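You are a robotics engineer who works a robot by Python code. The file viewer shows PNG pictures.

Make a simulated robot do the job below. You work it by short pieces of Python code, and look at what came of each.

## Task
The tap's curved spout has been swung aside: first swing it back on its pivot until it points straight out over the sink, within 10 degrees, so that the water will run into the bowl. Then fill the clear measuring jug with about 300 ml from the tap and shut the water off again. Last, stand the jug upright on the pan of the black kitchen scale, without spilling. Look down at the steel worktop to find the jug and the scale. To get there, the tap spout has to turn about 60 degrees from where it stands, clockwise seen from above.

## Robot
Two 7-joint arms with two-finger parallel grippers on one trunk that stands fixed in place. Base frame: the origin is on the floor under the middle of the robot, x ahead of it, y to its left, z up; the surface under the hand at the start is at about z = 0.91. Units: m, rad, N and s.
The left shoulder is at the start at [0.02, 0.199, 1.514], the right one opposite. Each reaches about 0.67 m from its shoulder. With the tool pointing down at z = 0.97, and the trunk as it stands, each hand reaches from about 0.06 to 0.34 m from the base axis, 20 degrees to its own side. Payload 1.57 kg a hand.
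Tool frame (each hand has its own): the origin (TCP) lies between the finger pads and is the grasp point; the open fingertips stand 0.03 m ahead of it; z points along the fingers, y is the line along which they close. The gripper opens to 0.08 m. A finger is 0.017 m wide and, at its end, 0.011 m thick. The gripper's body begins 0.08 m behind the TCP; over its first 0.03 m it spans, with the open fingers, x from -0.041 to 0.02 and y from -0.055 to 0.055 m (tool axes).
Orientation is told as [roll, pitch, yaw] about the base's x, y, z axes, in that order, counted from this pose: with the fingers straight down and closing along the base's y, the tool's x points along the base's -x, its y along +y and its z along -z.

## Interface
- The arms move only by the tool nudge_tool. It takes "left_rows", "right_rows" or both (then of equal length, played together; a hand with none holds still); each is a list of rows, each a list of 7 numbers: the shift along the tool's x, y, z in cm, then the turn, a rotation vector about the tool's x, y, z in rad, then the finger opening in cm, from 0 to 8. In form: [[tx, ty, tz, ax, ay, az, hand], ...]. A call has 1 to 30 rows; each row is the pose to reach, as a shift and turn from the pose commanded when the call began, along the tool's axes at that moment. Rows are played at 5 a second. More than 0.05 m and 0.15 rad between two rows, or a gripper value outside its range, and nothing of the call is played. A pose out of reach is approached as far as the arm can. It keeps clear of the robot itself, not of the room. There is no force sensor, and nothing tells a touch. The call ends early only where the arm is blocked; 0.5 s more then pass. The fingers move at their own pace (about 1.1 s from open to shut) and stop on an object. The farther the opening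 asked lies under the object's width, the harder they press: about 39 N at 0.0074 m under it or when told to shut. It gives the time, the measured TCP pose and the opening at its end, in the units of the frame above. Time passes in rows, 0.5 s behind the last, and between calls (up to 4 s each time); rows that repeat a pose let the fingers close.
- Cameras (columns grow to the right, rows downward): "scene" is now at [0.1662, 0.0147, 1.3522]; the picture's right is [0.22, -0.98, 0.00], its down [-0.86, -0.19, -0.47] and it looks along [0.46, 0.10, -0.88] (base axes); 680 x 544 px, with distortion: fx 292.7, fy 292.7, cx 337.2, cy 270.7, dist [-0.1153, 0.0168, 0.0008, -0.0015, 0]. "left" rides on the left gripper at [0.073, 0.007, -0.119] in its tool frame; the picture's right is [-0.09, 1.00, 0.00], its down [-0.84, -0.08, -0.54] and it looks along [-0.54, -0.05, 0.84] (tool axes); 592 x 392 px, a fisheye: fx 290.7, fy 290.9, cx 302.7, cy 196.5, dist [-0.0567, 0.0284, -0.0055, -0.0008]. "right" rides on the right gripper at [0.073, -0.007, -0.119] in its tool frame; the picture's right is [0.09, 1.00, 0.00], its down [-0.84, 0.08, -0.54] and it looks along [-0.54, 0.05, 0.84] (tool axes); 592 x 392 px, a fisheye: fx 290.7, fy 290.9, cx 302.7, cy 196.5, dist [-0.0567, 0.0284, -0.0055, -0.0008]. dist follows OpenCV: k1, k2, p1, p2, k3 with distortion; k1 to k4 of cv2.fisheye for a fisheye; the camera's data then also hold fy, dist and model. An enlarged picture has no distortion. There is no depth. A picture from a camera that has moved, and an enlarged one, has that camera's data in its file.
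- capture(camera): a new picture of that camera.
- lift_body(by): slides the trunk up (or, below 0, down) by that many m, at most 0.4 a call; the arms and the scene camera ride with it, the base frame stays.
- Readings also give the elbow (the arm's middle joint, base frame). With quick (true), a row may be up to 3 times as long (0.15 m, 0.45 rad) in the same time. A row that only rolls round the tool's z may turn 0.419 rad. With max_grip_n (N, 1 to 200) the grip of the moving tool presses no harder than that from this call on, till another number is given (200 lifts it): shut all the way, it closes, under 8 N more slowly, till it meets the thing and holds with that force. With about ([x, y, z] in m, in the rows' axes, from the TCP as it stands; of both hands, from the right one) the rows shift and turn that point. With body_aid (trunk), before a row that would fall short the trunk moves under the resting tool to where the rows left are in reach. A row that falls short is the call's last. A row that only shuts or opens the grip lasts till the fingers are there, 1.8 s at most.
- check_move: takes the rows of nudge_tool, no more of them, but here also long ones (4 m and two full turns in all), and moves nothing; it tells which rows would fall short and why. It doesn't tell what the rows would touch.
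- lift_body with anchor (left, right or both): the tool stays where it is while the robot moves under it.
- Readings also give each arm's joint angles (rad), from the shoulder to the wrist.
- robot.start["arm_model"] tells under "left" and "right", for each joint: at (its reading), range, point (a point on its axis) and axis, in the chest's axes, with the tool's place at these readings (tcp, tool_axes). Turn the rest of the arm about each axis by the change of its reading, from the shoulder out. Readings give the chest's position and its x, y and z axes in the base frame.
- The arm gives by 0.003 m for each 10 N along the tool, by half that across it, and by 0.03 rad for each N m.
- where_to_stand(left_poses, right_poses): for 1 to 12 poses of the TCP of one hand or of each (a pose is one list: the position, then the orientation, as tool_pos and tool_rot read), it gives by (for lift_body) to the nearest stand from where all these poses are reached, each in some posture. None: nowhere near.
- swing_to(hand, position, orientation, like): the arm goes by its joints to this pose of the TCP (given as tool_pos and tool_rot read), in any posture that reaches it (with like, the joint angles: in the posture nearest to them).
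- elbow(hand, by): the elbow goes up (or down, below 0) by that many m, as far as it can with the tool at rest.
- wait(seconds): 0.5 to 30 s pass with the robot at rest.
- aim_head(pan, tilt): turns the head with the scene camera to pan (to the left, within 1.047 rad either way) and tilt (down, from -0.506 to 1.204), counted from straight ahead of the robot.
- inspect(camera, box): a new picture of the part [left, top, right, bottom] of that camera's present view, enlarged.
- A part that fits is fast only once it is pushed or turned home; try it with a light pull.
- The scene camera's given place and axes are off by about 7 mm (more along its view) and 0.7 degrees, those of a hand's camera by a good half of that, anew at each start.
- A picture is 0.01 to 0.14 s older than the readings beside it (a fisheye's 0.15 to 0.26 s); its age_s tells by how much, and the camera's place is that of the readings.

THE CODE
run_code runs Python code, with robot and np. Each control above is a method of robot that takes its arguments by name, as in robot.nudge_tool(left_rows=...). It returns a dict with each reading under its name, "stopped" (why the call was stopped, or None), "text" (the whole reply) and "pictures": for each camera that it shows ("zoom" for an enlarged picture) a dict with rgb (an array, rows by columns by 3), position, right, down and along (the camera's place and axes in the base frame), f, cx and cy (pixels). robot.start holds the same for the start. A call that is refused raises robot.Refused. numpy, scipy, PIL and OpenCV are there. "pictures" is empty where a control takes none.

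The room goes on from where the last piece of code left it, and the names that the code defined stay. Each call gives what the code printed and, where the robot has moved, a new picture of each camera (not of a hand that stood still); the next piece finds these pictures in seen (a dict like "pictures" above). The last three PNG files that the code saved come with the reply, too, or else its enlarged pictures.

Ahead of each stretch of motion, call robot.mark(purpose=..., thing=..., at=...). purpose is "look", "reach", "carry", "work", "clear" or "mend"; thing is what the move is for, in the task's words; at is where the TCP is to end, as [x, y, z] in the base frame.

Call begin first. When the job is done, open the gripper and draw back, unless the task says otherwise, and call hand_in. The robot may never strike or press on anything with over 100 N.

Request:
begin()

```text
The code runs in /workdir/runs/start0.
time_s: 0.0
left_tool_pos: [0.2937, 0.28, 1.3026]
left_tool_rot: [0.001, 0.001, 0.001]
left_width: 0.0798
left_joint angles: [0.712, 1.014, -0.489, 2.035, 1.309, -2.009, 0.728]
left_elbow: [0.1259, 0.3967, 1.4245]
right_tool_pos: [0.3492, 0.0026, 1.3692]
right_tool_rot: [-0.001, 0.0, 0.0]
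right_width: 0.0798
right_joint angles: [1.606, 0.089, -1.339, 1.356, -1.587, 1.808, -1.871]
right_elbow: [0.2587, -0.1953, 1.5283]
trunk travel left (down, up): [-0.889, 0.351]
chest position: [-0.0002, 0.0013, 1.5142]
chest axes: [[1.0, 0.0, 0.0], [0.0, 1.0, 0.0], [0.0, 0.0, 1.0]]
head pan, tilt: [0.218, 1.084]
at 0 s; pictures: scene, right, left
```

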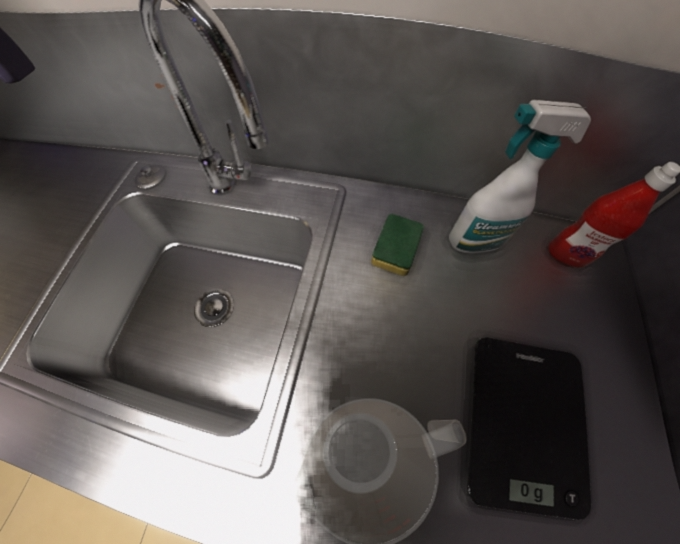

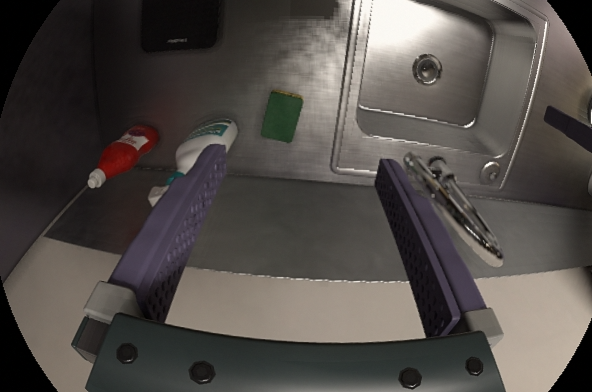

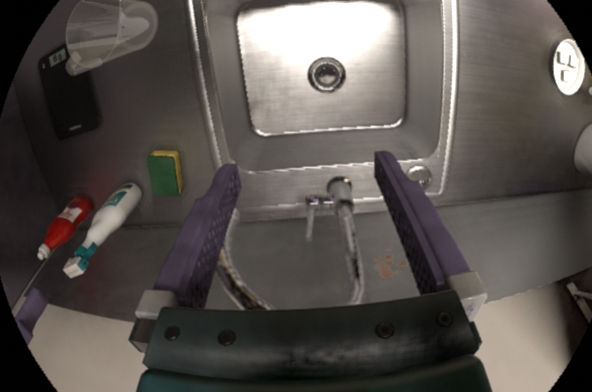

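```python
import numpy as np, json
from PIL import Image
s=robot.start
print(s.keys())
for k,v in s.items():
    if k not in('pictures','text'): print(k, v)
for c,p in s['pictures'].items():
    print(c,{k:(v if k!='rgb' else v.shape) for k,v in p.items()})
r=robot.inspect(camera='scene',box=[110,0,350,210])
print(r['text'])
Image.fromarray(r['pictures']['zoom']['rgb']).save('a.png')
r=robot.inspect(camera='scene',box=[280,360,510,544])
Image.fromarray(r['pictures']['zoom']['rgb']).save('b.png')
print({k:(v if k!='rgb' else v.shape) for k,v in r['pictures']['zoom'].items()})
```

```text
dict_keys(['stopped', 'text', 'time_s', 'left_tool_pos', 'left_tool_rot', 'left_width', 'left_joint angles', 'left_elbow', 'right_tool_pos', 'right_tool_rot', 'right_width', 'right_joint angles', 'right_elbow', 'trunk travel left (down, up)', 'chest position', 'chest axes', 'head pan, tilt', 'pictures', 'arm_model'])
stopped None
time_s 0.0
left_tool_pos [0.2937, 0.28, 1.3026]
left_tool_rot [0.001, 0.001, 0.001]
left_width 0.0798
left_joint angles [0.712, 1.014, -0.489, 2.035, 1.309, -2.009, 0.728]
left_elbow [0.1259, 0.3967, 1.4245]
right_tool_pos [0.3492, 0.0026, 1.3692]
right_tool_rot [-0.001, 0.0, 0.0]
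right_width 0.0798
right_joint angles [1.606, 0.089, -1.339, 1.356, -1.587, 1.808, -1.871]
right_elbow [0.2587, -0.1953, 1.5283]
trunk travel left (down, up) [-0.889, 0.351]
chest position [-0.0002, 0.0013, 1.5142]
chest axes [[1.0, 0.0, 0.0], [0.0, 1.0, 0.0], [0.0, 0.0, 1.0]]
head pan, tilt [0.218, 1.084]
arm_model {'left': {'at': [0.71157, 1.01456, -0.48904, 2.03575, 1.30935, -2.00957, 0.72867], 'range': [[-1.15192, 2.96706], [-0.40143, 2.56563], [-2.56563, 2.56563], [0.03491, 2.51327], [-2.86234, 2.86234], [-2.00713, 2.00713], [-3.00197, 3.00197]], 'point': [[0.02, 0.1378, 0.0], [0.02, 0.1989, 0.0], [0.0447, 0.2599, -0.0287], [0.1268, 0.3956, -0.0885], [0.1936, 0.37, -0.0646], [0.295, 0.2795, -0.0009], [0.295, 0.2795, -0.0559]], 'axis': [[0.0, -1.0, 0.0], [0.7573, 0.0, 0.653], [-0.3448, -0.8493, 0.3999], [0.1338, -0.4661, -0.8745], [-0.6759, 0.6024, -0.4245], [-0.6655, -0.7464, 0.0005], [0.0005, 0.0002, 1.0]], 'slides': [False, False, False, False, False, False, False], 'tcp': [0.2949, 0.2795, -0.2109], 'tool_axes': [[-1.0, -0.0004, 0.0005], [-0.0004, 1.0, -0.0002], [-0.0005, -0.0002, -1.0]]}, 'right': {'at': [1.60535, 0.08814, -1.33867, 1.35577, -1.5872, 1.80764, -1.87169], 'range': [[-1.15192, 2.96706], [-0.40143, 2.56563], [-2.56563, 2.56563], [0.03491, 2.51327], [-2.86234, 2.86234], [-2.00713, 2.00713], [-3.00197, 3.00197]], 'point': [[0.02, -0.1378, 0.0], [0.02, -0.1989, 0.0], [0.0914, -0.2053, 0.0025], [0.2602, -0.1946, 0.0143], [0.3056, -0.1367, 0.0305], [0.3489, 0.0027, 0.0657], [0.3489, 0.0027, 0.0107]], 'axis': [[0.0, -1.0, 0.0], [0.0345, 0.0, -0.9994], [0.9955, -0.088, 0.0344], [-0.0538, -0.2291, 0.9719], [0.2883, 0.9283, 0.2348], [-0.955, 0.2965, 0.0001], [0.0, 0.0001, -1.0]], 'slides': [False, False, False, False, False, False, False], 'tcp': [0.3489, 0.0027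, -0.1443], 'tool_axes': [[-1.0, 0.0002, 0.0], [0.0002, 1.0, 0.0001], [0.0, 0.0001, -1.0]]}}
scene {'position': array([0.1662, 0.0147, 1.3522]), 'right': array([ 0.217 , -0.9762,  0.    ]), 'down': array([-0.8629, -0.1918, -0.4675]), 'along': array([ 0.4564,  0.1015, -0.884 ]), 'f': 292.7, 'cx': 337.2, 'cy': 270.7, 'fy': 292.7, 'dist': array([-0.1153,  0.0168,  0.0008, -0.0015,  0.    ]), 'model': 'radial', 'age_s': 0.032, 'rgb': (544, 680, 3)}
right {'position': array([ 0.2757, -0.0034,  1.4876]), 'right': array([-0.0921,  0.9958,  0.001 ]), 'down': array([0.8369, 0.0768, 0.5419]), 'along': array([ 0.5396,  0.0508, -0.8404]), 'f': 290.7, 'cx': 302.7, 'cy': 196.5, 'fy': 290.9, 'dist': array([-0.0567,  0.0284, -0.0055, -0.0008]), 'model': 'fisheye', 'age_s': 0.251, 'rgb': (392, 592, 3)}
left {'position': array([0.2226, 0.2866, 1.4216]), 'right': array([ 9.200e-02,  9.958e-01, -8.000e-04]), 'down': array([ 0.8373, -0.0768,  0.5413]), 'along': array([ 0.5389, -0.0504, -0.8408]), 'f': 290.7, 'cx': 302.7, 'cy': 196.5, 'fy': 290.9, 'dist': array([-0.0567,  0.0284, -0.0055, -0.0008]), 'model': 'fisheye', 'age_s': 0.216, 'rgb': (392, 592, 3)}
2.06 times; it has an f, cx and cy of its own
{'position': array([0.1662, 0.0147, 1.3522]), 'right': array([ 0.217 , -0.9762,  0.    ]), 'down': array([-0.8629, -0.1918, -0.4675]), 'along': array([ 0.4564,  0.1015, -0.884 ]), 'f': 696.4, 'cx': 173.6, 'cy': -215.5, 'age_s': 0.032, 'rgb': (545, 680, 3)}
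at 0 s; pictures: a.png, b.png
```

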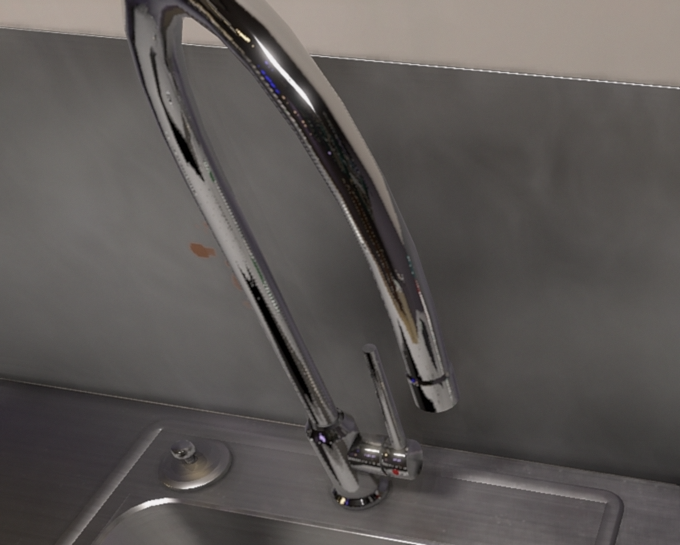

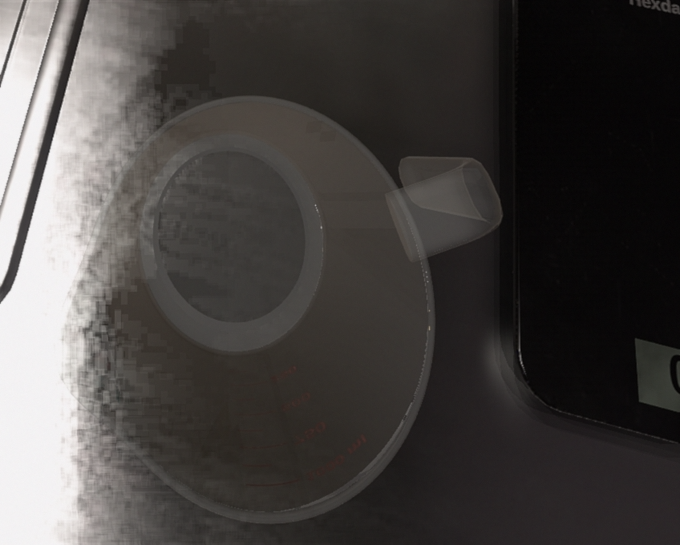

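```python
import cv2
from scipy.spatial.transform import Rotation as Rot
np.set_printoptions(precision=4,suppress=True)
def ray(p,u,v):
    fx=p['f'];fy=p.get('fy',fx)
    K=np.array([[fx,0,p['cx']],[0,fy,p['cy']],[0,0,1.]])
    pt=np.array([[[u,v]]],float)
    m=p.get('model')
    if m=='fisheye': x,y=cv2.fisheye.undistortPoints(pt,K,np.array(p['dist'],float))[0,0]
    elif m: x,y=cv2.undistortPointsIter(pt,K,np.array(p['dist'],float),None,None,(3,100,1e-9))[0,0]
    else: x,y=(u-p['cx'])/fx,(v-p['cy'])/fy
    d=np.array(p['right'])*x+np.array(p['down'])*y+np.array(p['along'])
    return np.array(p['position'],float),d/np.linalg.norm(d)
def proj(p,P):
    P=np.atleast_2d(np.array(P,float))-np.array(p['position'])
    c=np.stack([P@p['right'],P@p['down'],P@p['along']],1)
    fx=p['f'];fy=p.get('fy',fx)
    K=np.array([[fx,0,p['cx']],[0,fy,p['cy']],[0,0,1.]])
    m=p.get('model')
    if m=='fisheye': return cv2.fisheye.projectPoints(c[None],np.zeros(3),np.zeros(3),K,np.array(p['dist'],float))[0][0]
    return cv2.projectPoints(c,np.zeros(3),np.zeros(3),K,np.array(p['dist'],float) if m else None)[0][:,0]
def onz(p,u,v,z):
    o,d=ray(p,u,v); return o+d*(z-o[2])/d[2]
def tri(*obs):
    A=np.zeros((3,3));b=np.zeros(3);R=[]
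    for p,u,v in obs:
        o,d=ray(p,u,v);M=np.eye(3)-np.outer(d,d);A+=M;b+=M@o;R.append((o,M))
    X=np.linalg.solve(A,b)
    return X,[round(float(np.linalg.norm(M@(X-o))),4) for o,M in R]
Z={}
def zoom(cam,box,name,gamma=1.0):
    r=robot.inspect(camera=cam,box=box); p=r['pictures']['zoom']; Z[name]=p
    im=p['rgb']
    if gamma!=1: im=(255*(im/255.)**gamma).astype(np.uint8)
    Image.fromarray(im).save(name+'.png'); return p
S0=robot.start['pictures']
zoom('left',[200,150,440,330],'l1',0.8)
zoom('right',[370,120,530,280],'r1',0.8)
zoom('left',[20,0,200,150],'l2',0.8)
for k in Z: print(k,Z[k]['rgb'].shape)
```

```text
l1 (592, 592, 3)
r1 (592, 592, 3)
l2 (592, 592, 3)
at 0 s; pictures: l1.png, r1.png, l2.png
```

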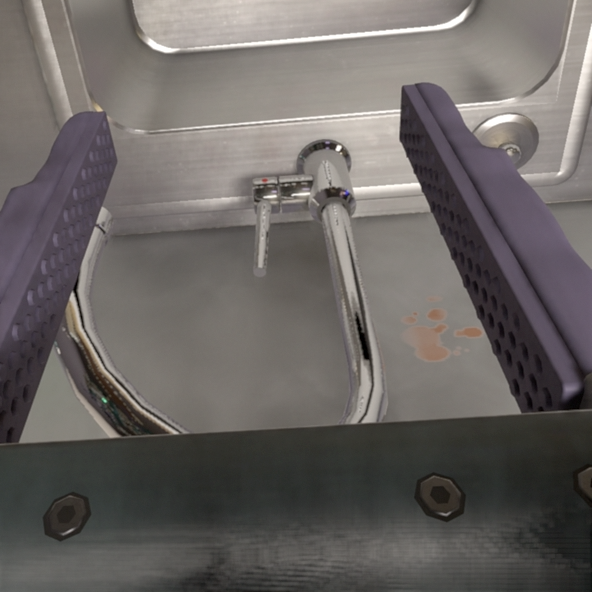

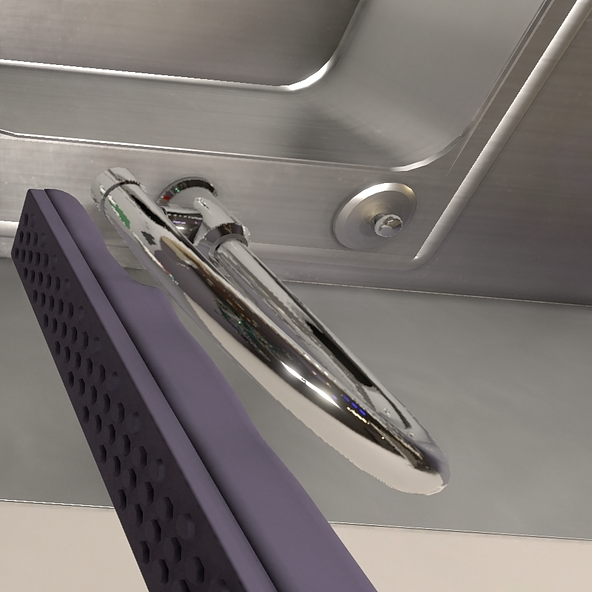

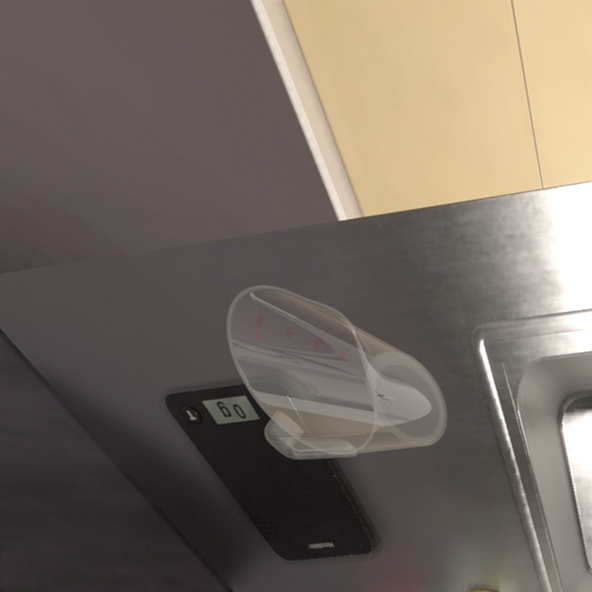

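```python
zoom('scene',[110,0,350,210],'s1',0.8)
zoom('scene',[190,110,280,200],'s2',0.8)
zoom('left',[280,160,370,250],'l3',0.8)
s1,l1,r1=Z['s1'],Z['l1'],Z['r1']
print('plug knob',tri((s1,182,449),(l1,511,152),(r1,389,226)))
print('lever tip',tri((s1,370,348),(l1,260,272)))
print('red dot',tri((s1,395,472),(l1,264,180)))
print('outlet ring',tri((s1,429,378),(r1,121,189)))
print('drain',tri((S0['scene'],213,307),(S0['left'],326,75),(S0['right'],427,68)))
print('tap base',tri((s1,360,490),(l1,324,160),(r1,188,198)))
print('collar',tri((s1,327,425),(l1,333,205),(r1,226,240)))
sc=S0['scene']
for n,(u,v) in dict(scale_fl=(478,337),scale_fr=(580,353),scale_nr=(592,520),scale_nl=(468,503),edge1=(0,459),edge2=(200,543),sink_fr=(347,186),sink_fl=(137,160),sink_nr=(268,478),back1=(0,139),back2=(560,218),jugbot=(361,452),wallr=(625,240),wallr2=(678,460)).items(): print(n,onz(sc,u,v,0.91))
print('scale logo',tri((sc,530,357),(S0['right'],178,41),(Z['l2'],321,545)))
print('scale T',tri((sc,572,497),(Z['l2'],191,414)))
```

```text
plug knob (array([0.5147, 0.4973, 0.9533]), [0.0023, 0.0017, 0.0031])
lever tip (array([0.5266, 0.2682, 1.0766]), [0.0015, 0.0015])
red dot (array([0.5093, 0.2751, 0.975 ]), [0.0008, 0.0008])
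outlet ring (array([0.421 , 0.1647, 1.1461]), [0.0002, 0.0002])
drain (array([0.3205, 0.3264, 0.7676]), [0.0031, 0.0053, 0.0074])
tap base (array([0.5184, 0.3308, 0.9316]), [0.0035, 0.0015, 0.0031])
collar (array([0.5189, 0.3308, 1.0049]), [0.0023, 0.0011, 0.0021])
scale_fl [ 0.3275 -0.1768  0.91  ]
scale_fr [ 0.333  -0.3528  0.91  ]
scale_nr [ 0.1011 -0.3504  0.91  ]
scale_nl [ 0.0993 -0.1744  0.91  ]
edge1 [-0.0186  0.4812  0.91  ]
edge2 [-0.0186  0.1488  0.91  ]
sink_fr [0.59   0.0883 0.91  ]
sink_fl [0.5801 0.5874 0.91  ]
sink_nr [0.0765 0.0869 0.91  ]
back1 [0.6055 1.1073 0.91  ]
back2 [ 0.6151 -0.3576  0.91  ]
jugbot [ 0.1347 -0.025   0.91  ]
wallr [ 0.5961 -0.505   0.91  ]
wallr2 [ 0.1949 -0.5004  0.91  ]
scale logo (array([ 0.3   , -0.2461,  0.9317]), [0.0043, 0.0069, 0.005])
scale T (array([ 0.1253, -0.3211,  0.9115]), [0.0001, 0.0001])
at 0 s; pictures: s1.png, s2.png, l3.png
```

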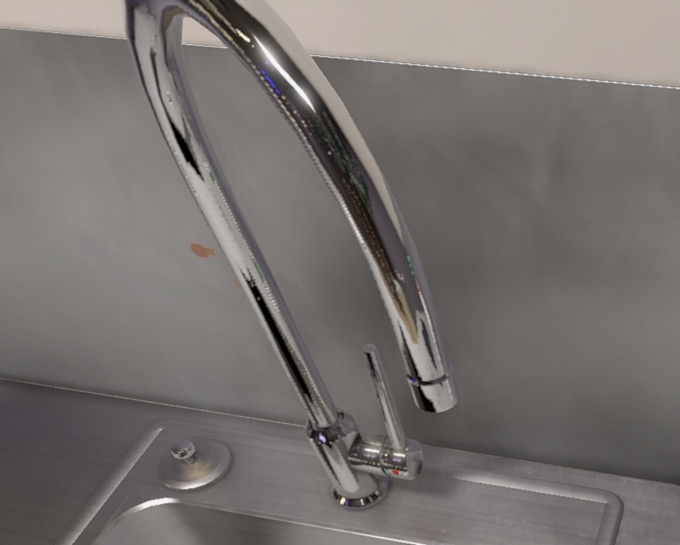

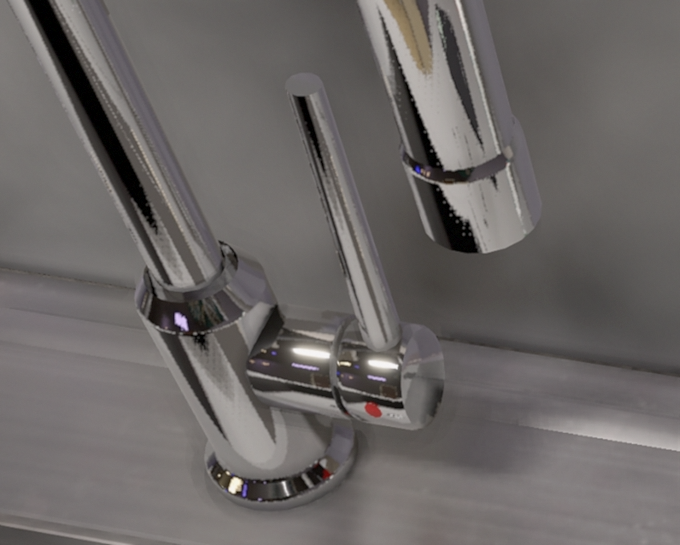

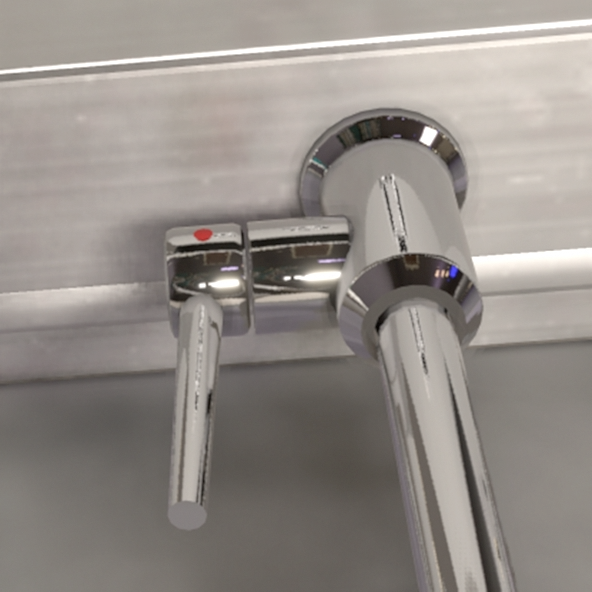

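```python
def zoom(cam,box,name,gamma=1.0,stretch=False):
    r=robot.inspect(camera=cam,box=box); p=r['pictures']['zoom']; Z[name]=p
    im=p['rgb'].astype(float)
    if stretch:
        lo,hi=np.percentile(im,[0.5,stretch if stretch is not True else 99]); im=np.clip((im-lo)/(hi-lo),0,1)*255
    im=(255*(im/255.)**gamma).astype(np.uint8)
    Image.fromarray(im).save(name+'.png'); return p
zoom('scene',[335,465,435,544],'j1',1,True)
zoom('left',[60,0,160,80],'j2',1,True)
zoom('scene',[295,385,485,544],'j3',0.9,88)
```

```text
at 0 s; pictures: j1.png, j2.png, j3.png
```

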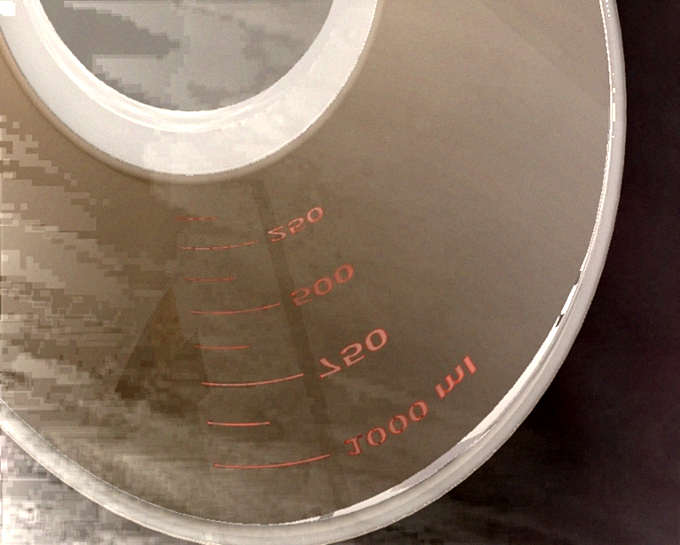

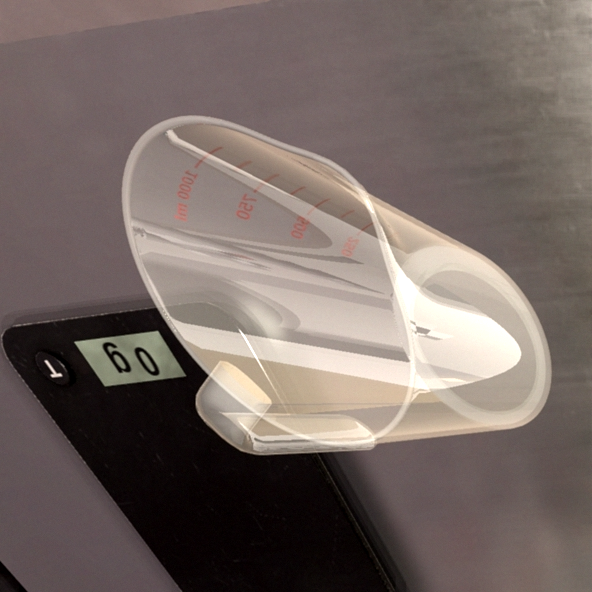

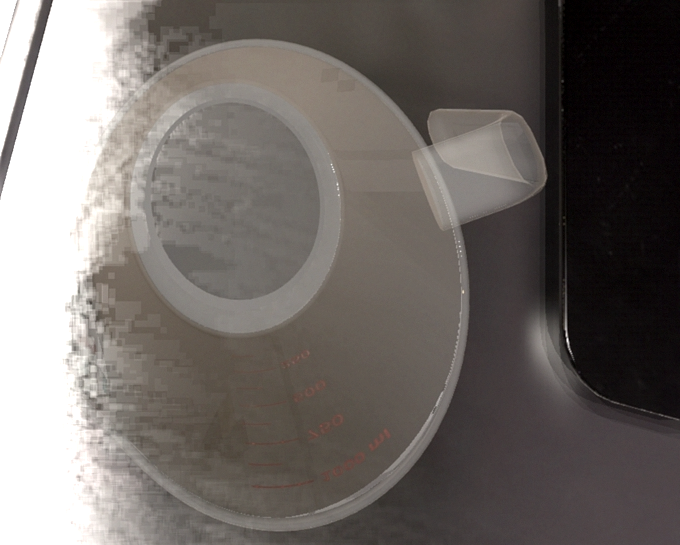

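```python
from scipy.optimize import least_squares
j1,j2,j3=Z['j1'],Z['j2'],Z['j3']
for n,a,b in [('1000end',(329,456),(199,165)),('750end',(303,375),(246,193)),('500end',(280,306),(301,214)),('250end',(259,241),(346,229)),('875end',(270,423),(239,164))]:
    print(n,tri((j1,*a),(j2,*b)))
rim3=[(255,40),(330,55),(400,112),(462,235),(469,300),(450,400),(400,480),(340,520),(280,531),(200,511),(140,460),(180,57),(125,110)]
rim2=[(180,115),(140,140),(122,195),(133,255),(165,320),(205,370),(330,448),(385,435),(412,385),(412,330),(390,250),(230,122)]
bot3=[(230,82),(300,108),(343,205),(315,295),(240,337),(165,305),(130,210),(160,115)]
bot2=[(551,370),(540,415),(537,315),(500,272),(450,246),(510,428)]
def fit(obs,x0,fixz=None):
    def f(x):
        z=x[3] if fixz is None else fixz
        return [np.hypot(*(onz(p,u,v,z)[:2]-x[:2]))-x[2] for p,pts in obs for u,v in pts]
    r=least_squares(f,x0); return r.x,r.fun
print(fit([(j3,rim3),(j2,rim2)],[.135,-.025,.06,1.07]))
print(fit([(j3,bot3),(j2,bot2)],[.135,-.025,.045,.92]))
for z in(0.91,0.915,0.92): print(z,fit([(j3,bot3)],[.135,-.025,.045,.92],z)[0],fit([(j2,bot2)],[.135,-.025,.045,.92],z)[0])
for z in(1.05,1.06,1.07,1.08): print(z,fit([(j3,rim3)],[.135,-.025,.045,.92],z)[0],fit([(j2,rim2)],[.135,-.025,.045,.92],z)[0])
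zoom('scene',[415,405,480,470],'j4',1,True)
zoom('left',[75,45,135,80],'j5',1,True)
```

```text
1000end (array([ 0.0799, -0.0502,  1.0232]), [0.0029, 0.0029])
750end (array([ 0.0851, -0.0477,  1.0072]), [0.0033, 0.0033])
500end (array([ 0.0863, -0.0474,  0.9777]), [0.003, 0.003])
250end (array([ 0.0879, -0.0461,  0.9501]), [0.0015, 0.0015])
875end (array([ 0.077 , -0.0428,  1.0083]), [0.0022, 0.0022])
(array([ 0.134 , -0.0259,  0.0617,  1.0458]), array([-0.0014, -0.0015, -0.0025, -0.0013, -0.0007,  0.0001,  0.0014,
        0.0022,  0.0026,  0.0031,  0.0026,  0.0003, -0.0005, -0.0037,
       -0.0034, -0.0013,  0.0001,  0.0014,  0.0019,  0.0038,  0.0013,
       -0.0012, -0.0012,  0.0024, -0.0046]))
(array([ 0.1364, -0.0251,  0.0502,  0.9045]), array([-0.0024, -0.0016, -0.0006,  0.0003,  0.0026,  0.0035,  0.0007,
       -0.0007,  0.0003,  0.003 , -0.0002, -0.0034, -0.0033,  0.0019]))
0.91 [ 0.1343 -0.0242  0.0498  0.92  ] [ 0.1404 -0.0214  0.0489  0.92  ]
0.915 [ 0.1347 -0.0237  0.0492  0.92  ] [ 0.1412 -0.0184  0.0484  0.92  ]
0.92 [ 0.135  -0.0233  0.0487  0.92  ] [ 0.142  -0.0153  0.048   0.92  ]
1.05 [ 0.1323 -0.0243  0.0613  0.92  ] [ 0.1379 -0.0234  0.0607  0.92  ]
1.06 [ 0.1334 -0.023   0.0592  0.92  ] [ 0.1402 -0.015   0.059   0.92  ]
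1.07 [ 0.1345 -0.0217  0.0572  0.92  ] [ 0.1425 -0.0067  0.0574  0.92  ]
1.08 [ 0.1356 -0.0204  0.0552  0.92  ] [0.1448 0.0016 0.0558 0.92  ]
at 0 s; pictures: j4.png, j5.png
```

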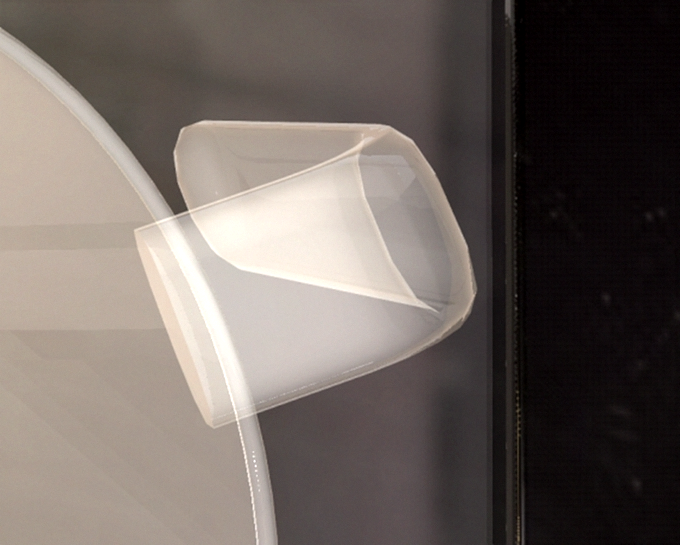

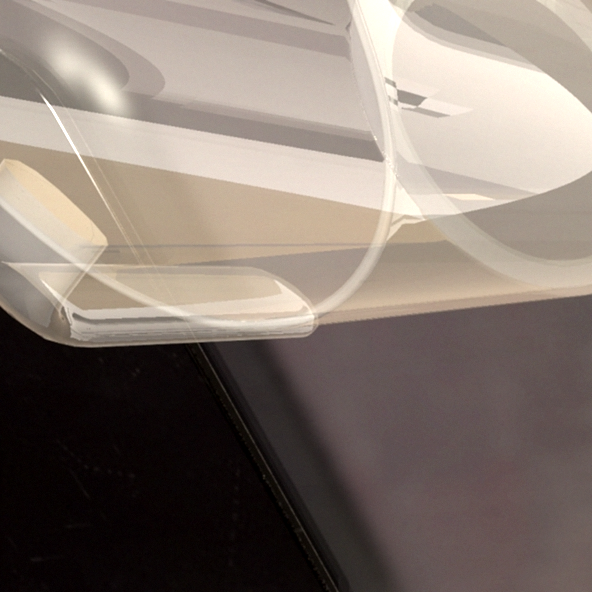

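```python
j4,j5=Z['j4'],Z['j5']
print(tri((j4,135,231),(j5,106,243)),tri((j4,213,428),(j5,12,160)))
C=np.array([0.1335,-0.0245])
for z in (1.03,1.04):
  for uv in [(135,231),(213,428),(365,140),(440,345),(385,126),(475,295),(435,190)]:
    P=onz(j4,*uv,z); d=P[:2]-C; print(z,uv,P,round(np.hypot(*d),4),round(np.degrees(np.arctan2(d[1],d[0])),1))
print('bottom of handle',tri((j4,192,125),(j5,316,330)),tri((j4,243,268),(j5,258,270)))
zoom('scene',[222,160,252,184],'h1',0.8)
zoom('left',[300,190,330,215],'h2',0.8)
```

```text
(array([ 0.1721, -0.0703,  1.0341]), [0.002, 0.002]) (array([ 0.1526, -0.0818,  1.0347]), [0.0026, 0.0026])
1.03 (135, 231) [ 0.1702 -0.0709  1.03  ] 0.0592 -51.7
1.03 (213, 428) [ 0.1498 -0.0828  1.03  ] 0.0605 -74.3
1.03 (365, 140) [ 0.1883 -0.1015  1.03  ] 0.0945 -54.6
1.03 (440, 345) [ 0.1658 -0.112   1.03  ] 0.0932 -69.7
1.03 (385, 126) [ 0.1906 -0.1042  1.03  ] 0.0981 -54.4
1.03 (475, 295) [ 0.1727 -0.1166  1.03  ] 0.1 -66.9
1.03 (435, 190) [ 0.1842 -0.1111  1.03  ] 0.1004 -59.7
1.04 (135, 231) [ 0.1701 -0.0683  1.04  ] 0.0571 -50.1
1.04 (213, 428) [ 0.1503 -0.0797  1.04  ] 0.0577 -73.1
1.04 (365, 140) [ 0.1876 -0.0979  1.04  ] 0.0912 -53.6
1.04 (440, 345) [ 0.1658 -0.108   1.04  ] 0.0896 -68.9
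1.04 (385, 126) [ 0.1899 -0.1005  1.04  ] 0.0946 -53.4
1.04 (475, 295) [ 0.1725 -0.1125  1.04  ] 0.0962 -66.1
1.04 (435, 190) [ 0.1836 -0.1072  1.04  ] 0.0967 -58.8
bottom of handle (array([ 0.1913, -0.1049,  0.9361]), [0.001, 0.001]) (array([ 0.1717, -0.1161,  0.9335]), [0.0019, 0.0019])
at 0 s; pictures: h1.png, h2.png
```

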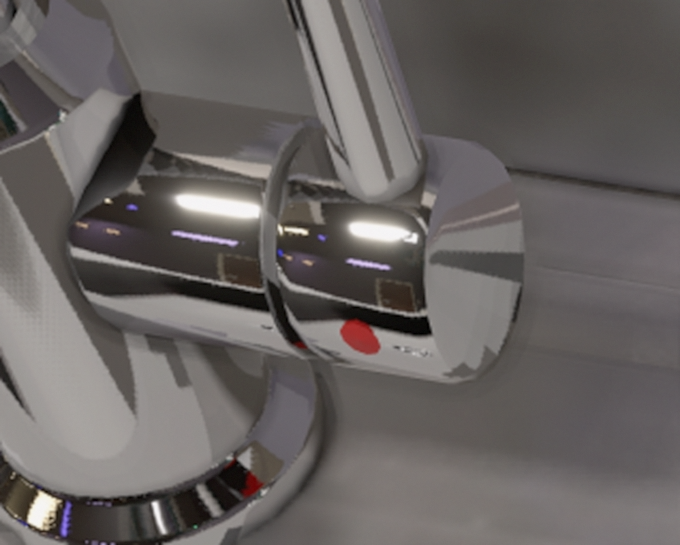

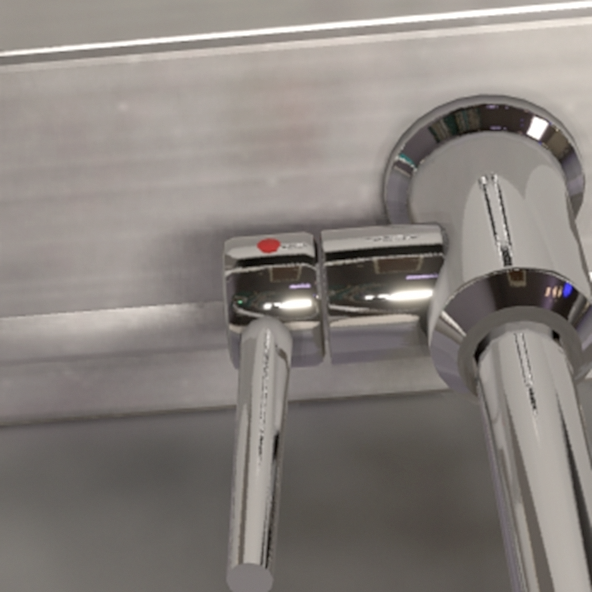

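```python
def spout_pts(px,py,ang,R,zc,zo=1.125,zb=1.0,n=60):
    e=np.array([np.cos(ang),np.sin(ang),0]); b=np.array([px,py,0]); k=np.array([0,0,1.])
    P=[b+k*z for z in np.linspace(zb,zc,n//2)]
    P+=[b+e*(R-R*np.cos(t))+k*(zc+R*np.sin(t)) for t in np.linspace(0,np.pi,n)]
    P+=[b+e*2*R+k*z for z in np.linspace(zc,zo,n//4)]
    return np.array(P)
sil={'s1':[(305,412),(332,402),(250,306),(277,292),(190,190),(218,175),(150,105),(185,82),(135,65),(182,50),(407,375),(447,365),(385,290),(425,280),(350,215),(392,190),(300,140),(345,105),(250,70),(295,37),(210,30)],
     'r1':[(130,245),(157,205),(180,308),(250,375),(320,438),(400,488),(449,485),(420,415),(350,342),(280,277),(225,272)],
     'l1':[(325,230),(351,226),(338,300),(367,296),(352,370),(385,365),(345,420),(80,395),(115,437),(60,355),(95,325),(120,375),(180,425),(93,275)]}
def raydist(p,u,v,P):
    o,d=ray(p,u,v); W=P-o; return np.min(np.linalg.norm(W-np.outer(W@d,d),axis=1))
def f(x):
    P=spout_pts(x[0],x[1],x[2],x[3],x[4],n=600)
    return [raydist(Z[k],u,v,P)-x[5] for k in sil for u,v in sil[k]]
r=least_squares(f,[.52,.331,np.radians(239),.0965,1.2,.012],loss='soft_l1',f_scale=.002)
print(r.x,np.degrees(r.x[2]),r.fun)
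SP=r.x.copy()
def overlay(p,P,name,gamma=.8,col=(0,255,0)):
    im=(255*(p['rgb']/255.)**gamma).astype(np.uint8).copy()
    for u,v in proj(p,P): 
        if abs(u)<5000 and abs(v)<5000: cv2.circle(im,(int(round(u)),int(round(v))),1,col,-1)
    if name: Image.fromarray(im).save(name)
    return im
P=spout_pts(*SP[:5])
for k in sil: overlay(Z[k],P,'o_'+k+'.png')
print([onz(Z['l2'],*uv,0.91) for uv in[(0,272),(592,182)]])
```

```text
[0.5228 0.3331 4.2106 0.0908 1.175  0.0106] 241.24847452522567 [-0.001   0.0024 -0.001  -0.0001 -0.0011 -0.0022 -0.0005 -0.0015  0.0002
 -0.0003 -0.0002  0.001  -0.0027  0.001  -0.0019  0.0019  0.0003  0.0015
 -0.0005  0.0007 -0.0008 -0.0017  0.003  -0.0006 -0.0009  0.0006  0.0025
  0.0061  0.0028  0.0034  0.0016  0.002   0.0003 -0.0007 -0.     -0.0012
 -0.0009 -0.0003  0.0004 -0.0033 -0.0036 -0.0026  0.0006  0.0012  0.0026
 -0.0026]
[array([-0.0127, -0.4223,  0.91  ]), array([-0.011 ,  0.2557,  0.91  ])]
at 0 s; pictures: o_s1.png, o_r1.png, o_l1.png
```

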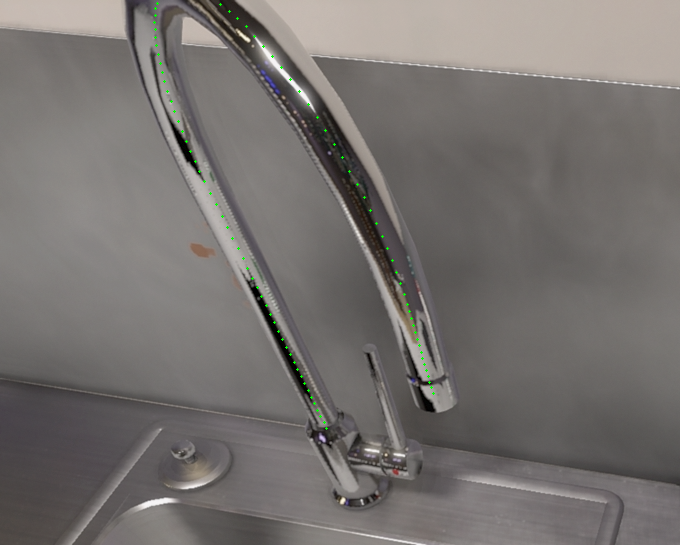

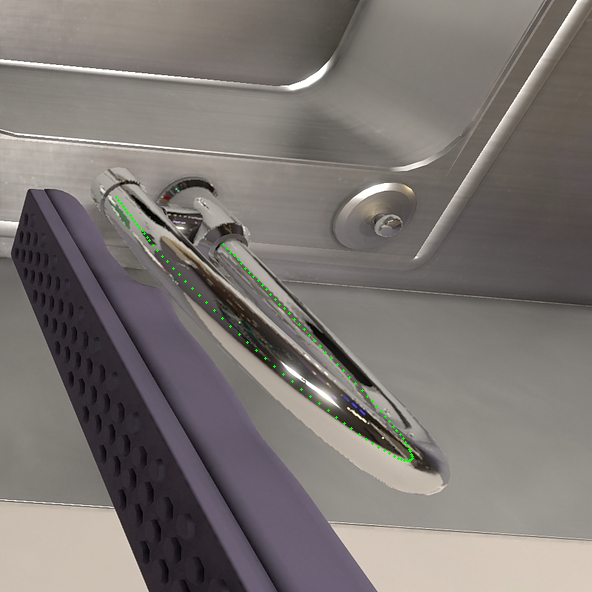

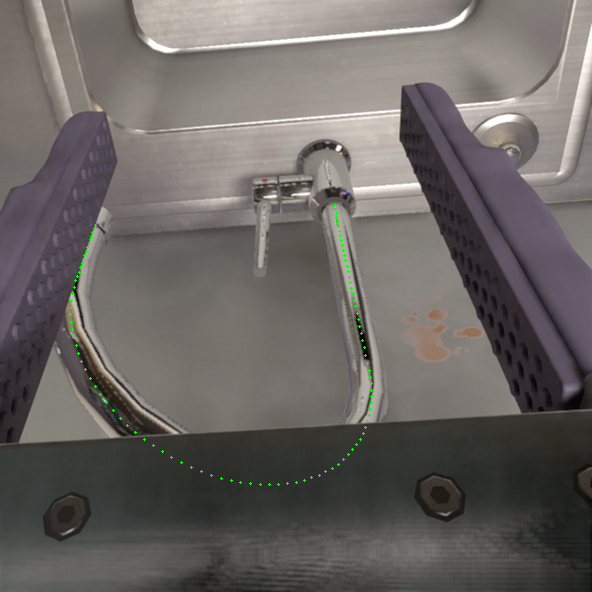

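```python
R0=np.diag([-1.,1,-1])
def rpy2R(r): return Rot.from_euler('xyz',r).as_matrix()@R0
def R2rpy(R): return Rot.from_matrix(R@R0.T).as_euler('xyz')
def Rtool(heading,tilt,top=False):
    # fingers lean toward 'heading' (deg) by tilt from straight down; top: camera on the leading side
    h,t=np.radians([heading,tilt])
    R=Rot.from_euler('z',h).as_matrix()@Rot.from_euler('y',-t).as_matrix()@R0
    return R@np.diag([-1.,-1,1]) if top else R
def pose(p,R): return [float(a) for a in list(p)+list(R2rpy(R))]
OUT=np.array([0.338,0.332])
r=robot.where_to_stand(left_poses=[pose([.525,.27,1.06],Rtool(30,35))]); print(r)
for hd in(-100,-120,-140):
  for tilt in(30,45,60):
    row=[]
    for z in(0.97,1.02,1.06):
      e=np.array([np.cos(np.radians(hd)),np.sin(np.radians(hd))])
      p=[*(OUT+e*0.11),z]
      r=robot.where_to_stand(right_poses=[pose(p,Rtool(hd+180,tilt,True))])
      row.append(r.get('by',r['text']))
    print(hd,tilt,row)
```

```text
{'stopped': None, 'text': 'by: -0.3', 'by': -0.3, 'pictures': {}}
-100 30 [-0.3, -0.3, -0.3]
-100 45 [-0.4, -0.3, -0.3]
-100 60 [-0.4, -0.3, -0.3]
-120 30 [None, None, None]
-120 45 [-0.3, -0.3, -0.3]
-120 60 [-0.4, -0.3, -0.3]
-140 30 [None, None, None]
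-140 45 [None, None, None]
-140 60 [None, None, None]
at 0 s; pictures: scene
```

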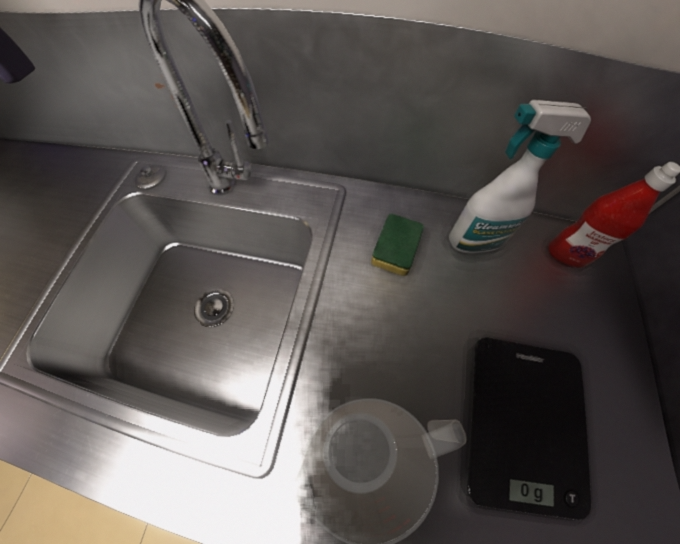

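```python
ST={k:v for k,v in robot.start.items() if k not in('pictures','text')}
def upd(r):
    for k,v in r.items():
        if k not in('pictures','text'): ST[k]=v
    return r
def cur(h): return np.array(ST[h+'_tool_pos'],float),rpy2R(ST[h+'_tool_rot'])
def row(p0,Ra,p,R,w):
    return [float(a) for a in list(Ra.T@(np.array(p)-p0)*100)+list(Rot.from_matrix(Ra.T@R).as_rotvec())+[w]]
def chk(h,poses,dz=0):
    p0,Ra=cur(h)
    rows=[row(p0,Ra,np.array(p)+[0,0,dz],R,8) for p,R in poses]
    try: return robot.check_move(**{h+'_rows':rows})
    except robot.Refused as e: return {'text':'REF '+str(e)}
for dz in(0,.05,.1,.15,.2):
  for tilt in (35,50,65):
    print('L',dz,tilt,chk('left',[([.525,.27,1.06],Rtool(30,tilt))],dz)['text'])
```

```text
L 0 35 left hand would fall short: row 1 (row 1: the arm is stretched; short by 0.032 m and 0.07 rad; the last pose is in reach with the trunk moved by -0.15 m; with body_aid the robot looks for a place from which the rows are in reach)
L 0 50 left hand would fall short: row 1 (row 1: the arm is stretched; short by 0.022 m and 0.07 rad; the last pose is in reach with the trunk moved by -0.1 m; with body_aid the robot looks for a place from which the rows are in reach)
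L 0 65 left hand would fall short: row 1 (row 1: the arm is stretched; short by 0.03 m and 0.105 rad; the last pose is in reach with the trunk moved by -0.15 m; with body_aid the robot looks for a place from which the rows are in reach)
L 0.05 35 every row is in reach
L 0.05 50 every row is in reach
L 0.05 65 every row is in reach
L 0.1 35 every row is in reach
L 0.1 50 every row is in reach
L 0.1 65 every row is in reach
L 0.15 35 every row is in reach
L 0.15 50 every row is in reach
L 0.15 65 every row is in reach
L 0.2 35 every row is in reach
L 0.2 50 every row is in reach
L 0.2 65 every row is in reach
at 0 s; pictures: scene
```

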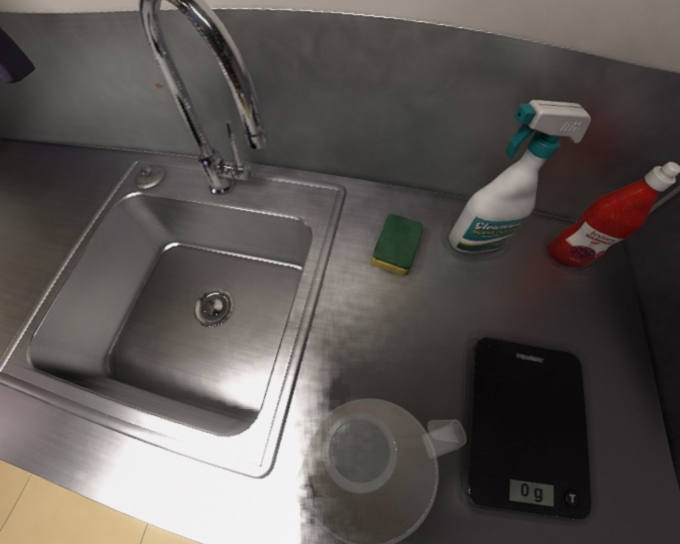

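```python
for dz in(0.05,.1,.15,.2,.25):
  for hd,tilt in ((-100,45),(-115,45),(-100,60),(-115,60)):
    e=np.array([np.cos(np.radians(hd)),np.sin(np.radians(hd))])
    p=[*(OUT+e*0.11),1.04]
    print('R',dz,hd,tilt,chk('right',[(p,Rtool(hd+180,tilt,True))],dz)['text'])
```

```text
R 0.05 -100 45 right hand would fall short: row 1 (row 1: the arm would meet the robot's body; short by 0.045 m and 0.227 rad; the last pose is in reach with the trunk moved by -0.1 m; with body_aid the robot looks for a place from which the rows are in reach)
R 0.05 -115 45 right hand would fall short: row 1 (row 1: the arm would meet the robot's body; short by 0.022 m and 0.122 rad; the last pose is in reach with the trunk moved by -0.05 m; with body_aid the robot looks for a place from which the rows are in reach)
R 0.05 -100 60 right hand would fall short: row 1 (row 1: the arm would meet the robot's body; short by 0.041 m and 0.227 rad; the last pose is in reach with the trunk moved by -0.1 m; with body_aid the robot looks for a place from which the rows are in reach)
R 0.05 -115 60 right hand would fall short: row 1 (row 1: the arm would meet the robot's body; short by 0.015 m and 0.087 rad; the last pose is in reach with the trunk moved by -0.05 m; with body_aid the robot looks for a place from which the rows are in reach)
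R 0.1 -100 45 every row is in reach
R 0.1 -115 45 every row is in reach
R 0.1 -100 60 every row is in reach
R 0.1 -115 60 every row is in reach
R 0.15 -100 45 every row is in reach
R 0.15 -115 45 every row is in reach
R 0.15 -100 60 every row is in reach
R 0.15 -115 60 every row is in reach
R 0.2 -100 45 every row is in reach
R 0.2 -115 45 every row is in reach
R 0.2 -100 60 every row is in reach
R 0.2 -115 60 every row is in reach
R 0.25 -100 45 every row is in reach
R 0.25 -115 45 every row is in reach
R 0.25 -100 60 every row is in reach
R 0.25 -115 60 right hand would fall short: row 1 (row 1: the arm would meet the robot's body; short by 0.015 m and 0.14 rad; another posture of the arm reaches the last pose; with body_aid the robot looks for a place from which the rows are in reach)
at 0 s; pictures: scene
```

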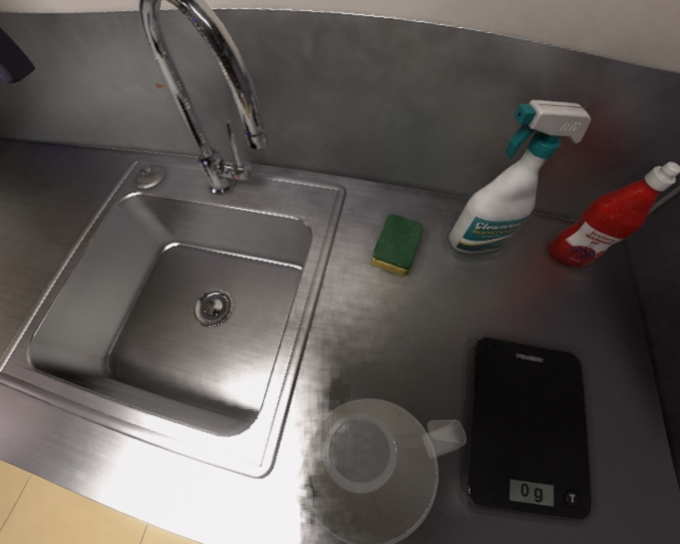

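```python
def short(t):
    if 'every row' in t: return 'ok'
    import re
    m=re.search(r'short by ([\d.]+) m',t)
    return ('BODY' if "robot's body" in t else 'str' if 'stretched' in t else t[30:70])+':'+(m.group(1) if m else '')
for z in(1.3,1.25,1.2,1.15,1.1,1.05,1.0):
    out=[]
    for x in(0.1,0.0,-0.1,-0.2):
        tl=80 if z>1.12 else 50
        out.append(short(chk('left',[([x,.25,z],Rtool(-90,tl)),([x,0.,z],Rtool(-90,tl))])['text']))
    print(z,out)
```

```text
1.3 ['w 2 (row 2: joint 3, 5 at its end (1 is :0.103', 'w 2 (row 2: joint 3, 4, 5 at its end (1 :0.093', 'w 1, 2 (row 1: joint 4 at its end (1 is :0.301', 'w 1, 2 (row 1: joint 4 at its end (1 is :0.409']
1.25 ['w 2 (row 2: joint 2, 3 at its end (1 is :0.236', 'w 2 (row 2: joint 2, 3 at its end (1 is :0.217', 'w 1, 2 (row 1: joint 4 at its end (1 is :0.302', 'w 1, 2 (row 1: joint 4 at its end (1 is :0.414']
1.2 ['w 1, 2 (row 1: joint 2, 3 at its end (1 :0.027', 'w 1, 2 (row 1: joint 2, 3 at its end (1 :0.024', 'w 1, 2 (row 1: joint 2, 3 at its end (1 :0.056', 'w 1, 2 (row 1: joint 4 at its end (1 is :0.41']
1.15 ['w 1, 2 (row 1: joint 3, 5 at its end (1 :0.075', 'w 1, 2 (row 1: joint 2, 3 at its end (1 :0.072', 'w 1, 2 (row 1: joint 2, 3 at its end (1 :0.106', 'w 1, 2 (row 1: joint 4 at its end (1 is :0.418']
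1.1 ['ok', 'w 1, 2 (row 1: joint 3, 5 at its end (1 :0.061', 'w 1, 2 (row 1: joint 4 at its end (1 is :0.322', 'BODY:0.445']
1.05 ['ok', 'w 1, 2 (row 1: joint 3, 5 at its end (1 :0.109', 'ok', 'w 1, 2 (row 1: joint 4 at its end (1 is :0.44']
1.0 ['ok', 'w 1 (row 1: joint 1 at its end (1 is at :0.159', 'ok', 'w 1, 2 (row 1: joint 4 at its end (1 is :0.448']
at 0 s; pictures: scene
```

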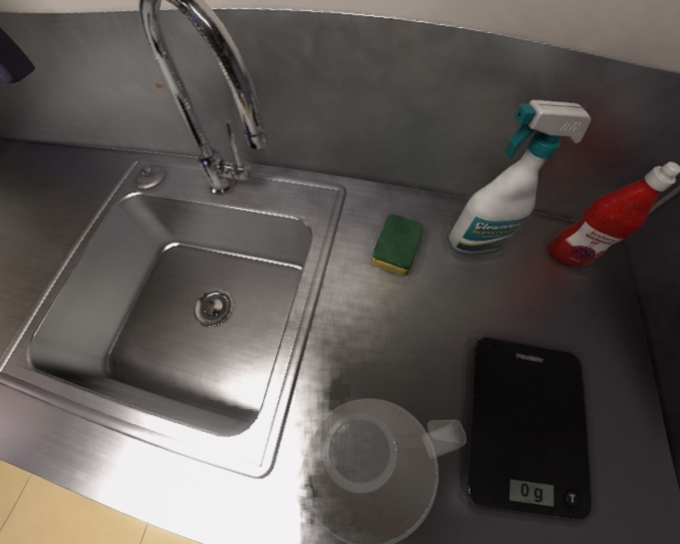

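```python
from scipy.interpolate import CubicSpline, PchipInterpolator
from scipy.spatial.transform import RotationSpline
CMD={'left':[np.array([0.2943,0.2803,1.303]),R0.copy(),8.0],'right':[np.array([0.349,0.003,1.3695]),R0.copy(),8.0]}
def path(start,wps,v=0.035,w=0.11,n=None):
    # smooth path through waypoints [(p,R,width)], eased at both ends
    pts=[tuple(start)]+list(wps)
    P=np.array([p[0] for p in pts],float); Rs=Rot.from_matrix([p[1] for p in pts]); W=np.array([p[2] for p in pts],float)
    d=[max(np.linalg.norm(P[i+1]-P[i])/v,(Rs[i].inv()*Rs[i+1]).magnitude()/w,1e-3) for i in range(len(P)-1)]
    t=np.r_[0,np.cumsum(d)]
    fp=PchipInterpolator(t,P); fr=RotationSpline(t,Rs) if len(t)>2 else None
    if n is None: n=max(2,int(np.ceil(t[-1]*1.25)))
    s=np.linspace(0,1,n+1)[1:]; a=0.2
    e=np.where(s<a,s**2/(2*a),np.where(s>1-a,1-a-(1-s)**2/(2*a),s-a/2))/(1-a)*t[-1]
    out=[]
    for x in e:
        R=fr(x).as_matrix() if fr is not None else (Rs[0]*Rot.from_rotvec((Rs[0].inv()*Rs[1]).as_rotvec()*x/t[-1])).as_matrix()
        out.append((fp(x),R,float(np.interp(x,t,W))))
    return out
def rows_of(h,poses,dz=0):
    p0,Ra,_=CMD[h]; return [row(p0,Ra,np.array(p)+[0,0,dz],R,w) for p,R,w in poses]
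def dry(dz=0,**k):
    try: return robot.check_move(**{h+'_rows':rows_of(h,ps,dz) for h,ps in k.items()})['text']
    except robot.Refused as e: return 'REF '+str(e)
LOG=[]
def go(opts={},**k):
    r=upd(robot.nudge_tool(**{h+'_rows':rows_of(h,ps) for h,ps in k.items()},**opts))
    for h,ps in k.items():
        CMD[h]=[np.array(ps[-1][0],float),np.array(ps[-1][1]),ps[-1][2]]
        p,R=cur(h)
        print(h,'t',r['time_s'],'pos',p,'err mm',(p-CMD[h][0])*1000,'rot err',Rot.from_matrix(R@CMD[h][1].T).as_rotvec(),'w',ST[h+'_width'],'elbow',ST[h+'_elbow'],'q',ST[h+'_joint angles'])
    print('stopped:',r['stopped'],'| chest',ST.get('chest position'))
    LOG.append(r); return r
PIV=np.array([0.522,0.332]); A0=240.7
def on_spout(ang,rad,z,tilt=10):
    a=np.radians(ang); return np.array([PIV[0]+rad*np.cos(a),PIV[1]+rad*np.sin(a),z]),Rtool(ang-180,tilt)
pre=on_spout(A0,0.176,1.29); gr=on_spout(A0,0.165,1.227)
pA=path(CMD['left'],[(*pre,6.0)])
print(len(pA),dry(left=pA))
sw=[(*on_spout(a,0.165,1.227),2) for a in np.linspace(A0,180,7)]
print(dry(left=pA+sw+[(*on_spout(180,0.195,1.28),6),(np.array([.33,.23,1.28]),Rtool(15,20),5)]))
```

```text
13 every row is in reach
every row is in reach
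at 0 s; pictures: scene
```

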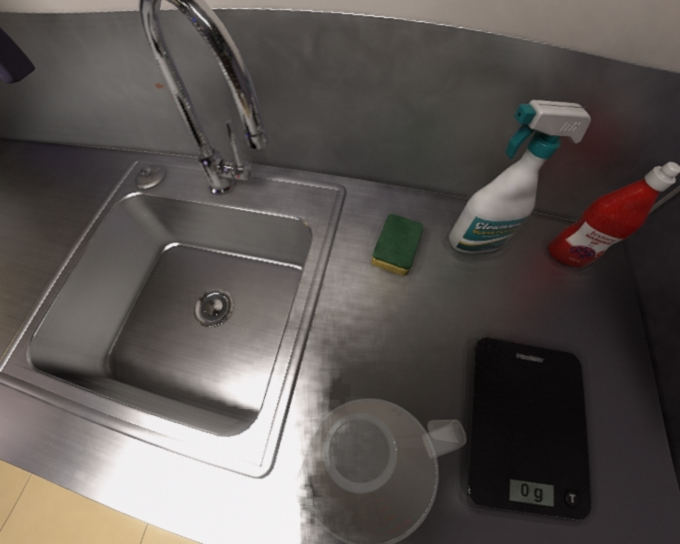

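```python
def hand_pts(p,R,w):
    w=w/100; L=[]
    for s in(-1,1):
        for z in np.linspace(-0.08,0.03,12):
            for x in(-.0085,.0085):
                for y in(w/2,w/2+0.011+max(0,-z)*0.1): L.append([x,s*y,z])
    for x in np.linspace(-.041,.02,4):
        for y in np.linspace(-.055,.055,7):
            for z in(-.08,-.11): L.append([x,y,z])
    for a in np.linspace(0,2*np.pi,10):
        for z in(-.14,-.18,-.22): L.append([.045*np.cos(a),.045*np.sin(a),z])
    for d in np.array(np.meshgrid([-.025,.025],[-.03,.03],[-.03,.01])).reshape(3,-1).T: L.append(np.array([.073,0,-.119])+d)
    return np.array(L)@R.T+p
from scipy.spatial import cKDTree
def clear(poses,obst,r=0):
    T=cKDTree(obst); return np.array([T.query(hand_pts(*q))[0].min()-r for q in poses])
tube=spout_pts(PIV[0],PIV[1],np.radians(A0),0.092,1.177,zo=1.10,zb=0.92,n=200)
pre=on_spout(A0,0.183,1.29)
pA=path(CMD['left'],[(np.array([0.37,0.205,1.305]),Rtool(35,6),7.0),(*pre,6.0)])
print(len(pA),clear(pA,tube,0.012),dry(left=pA))
if clear(pA,tube,0.012).min()>0.012:
    robot.mark(purpose='reach',thing='tap spout',at=[float(a) for a in gr[0]])
    go(left=pA)
```

```text
13 [0.1338 0.1228 0.1058 0.0886 0.0729 0.0589 0.0471 0.0378 0.0296 0.0237
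 0.0228 0.0247 0.0258] every row is in reach
left t 3.4 pos [0.4309 0.1718 1.2906] err mm [-1.543  -0.6113  0.6   ] rot err [-0.0004  0.0025 -0.0011] w 0.0598 elbow [0.2452, 0.2778, 1.466] q [1.321, 0.435, -1.21, 1.288, 1.11, -1.792, 1.813]
stopped: None | chest [-0.0002, 0.0013, 1.5139]
at 3 s; pictures: scene, left
```

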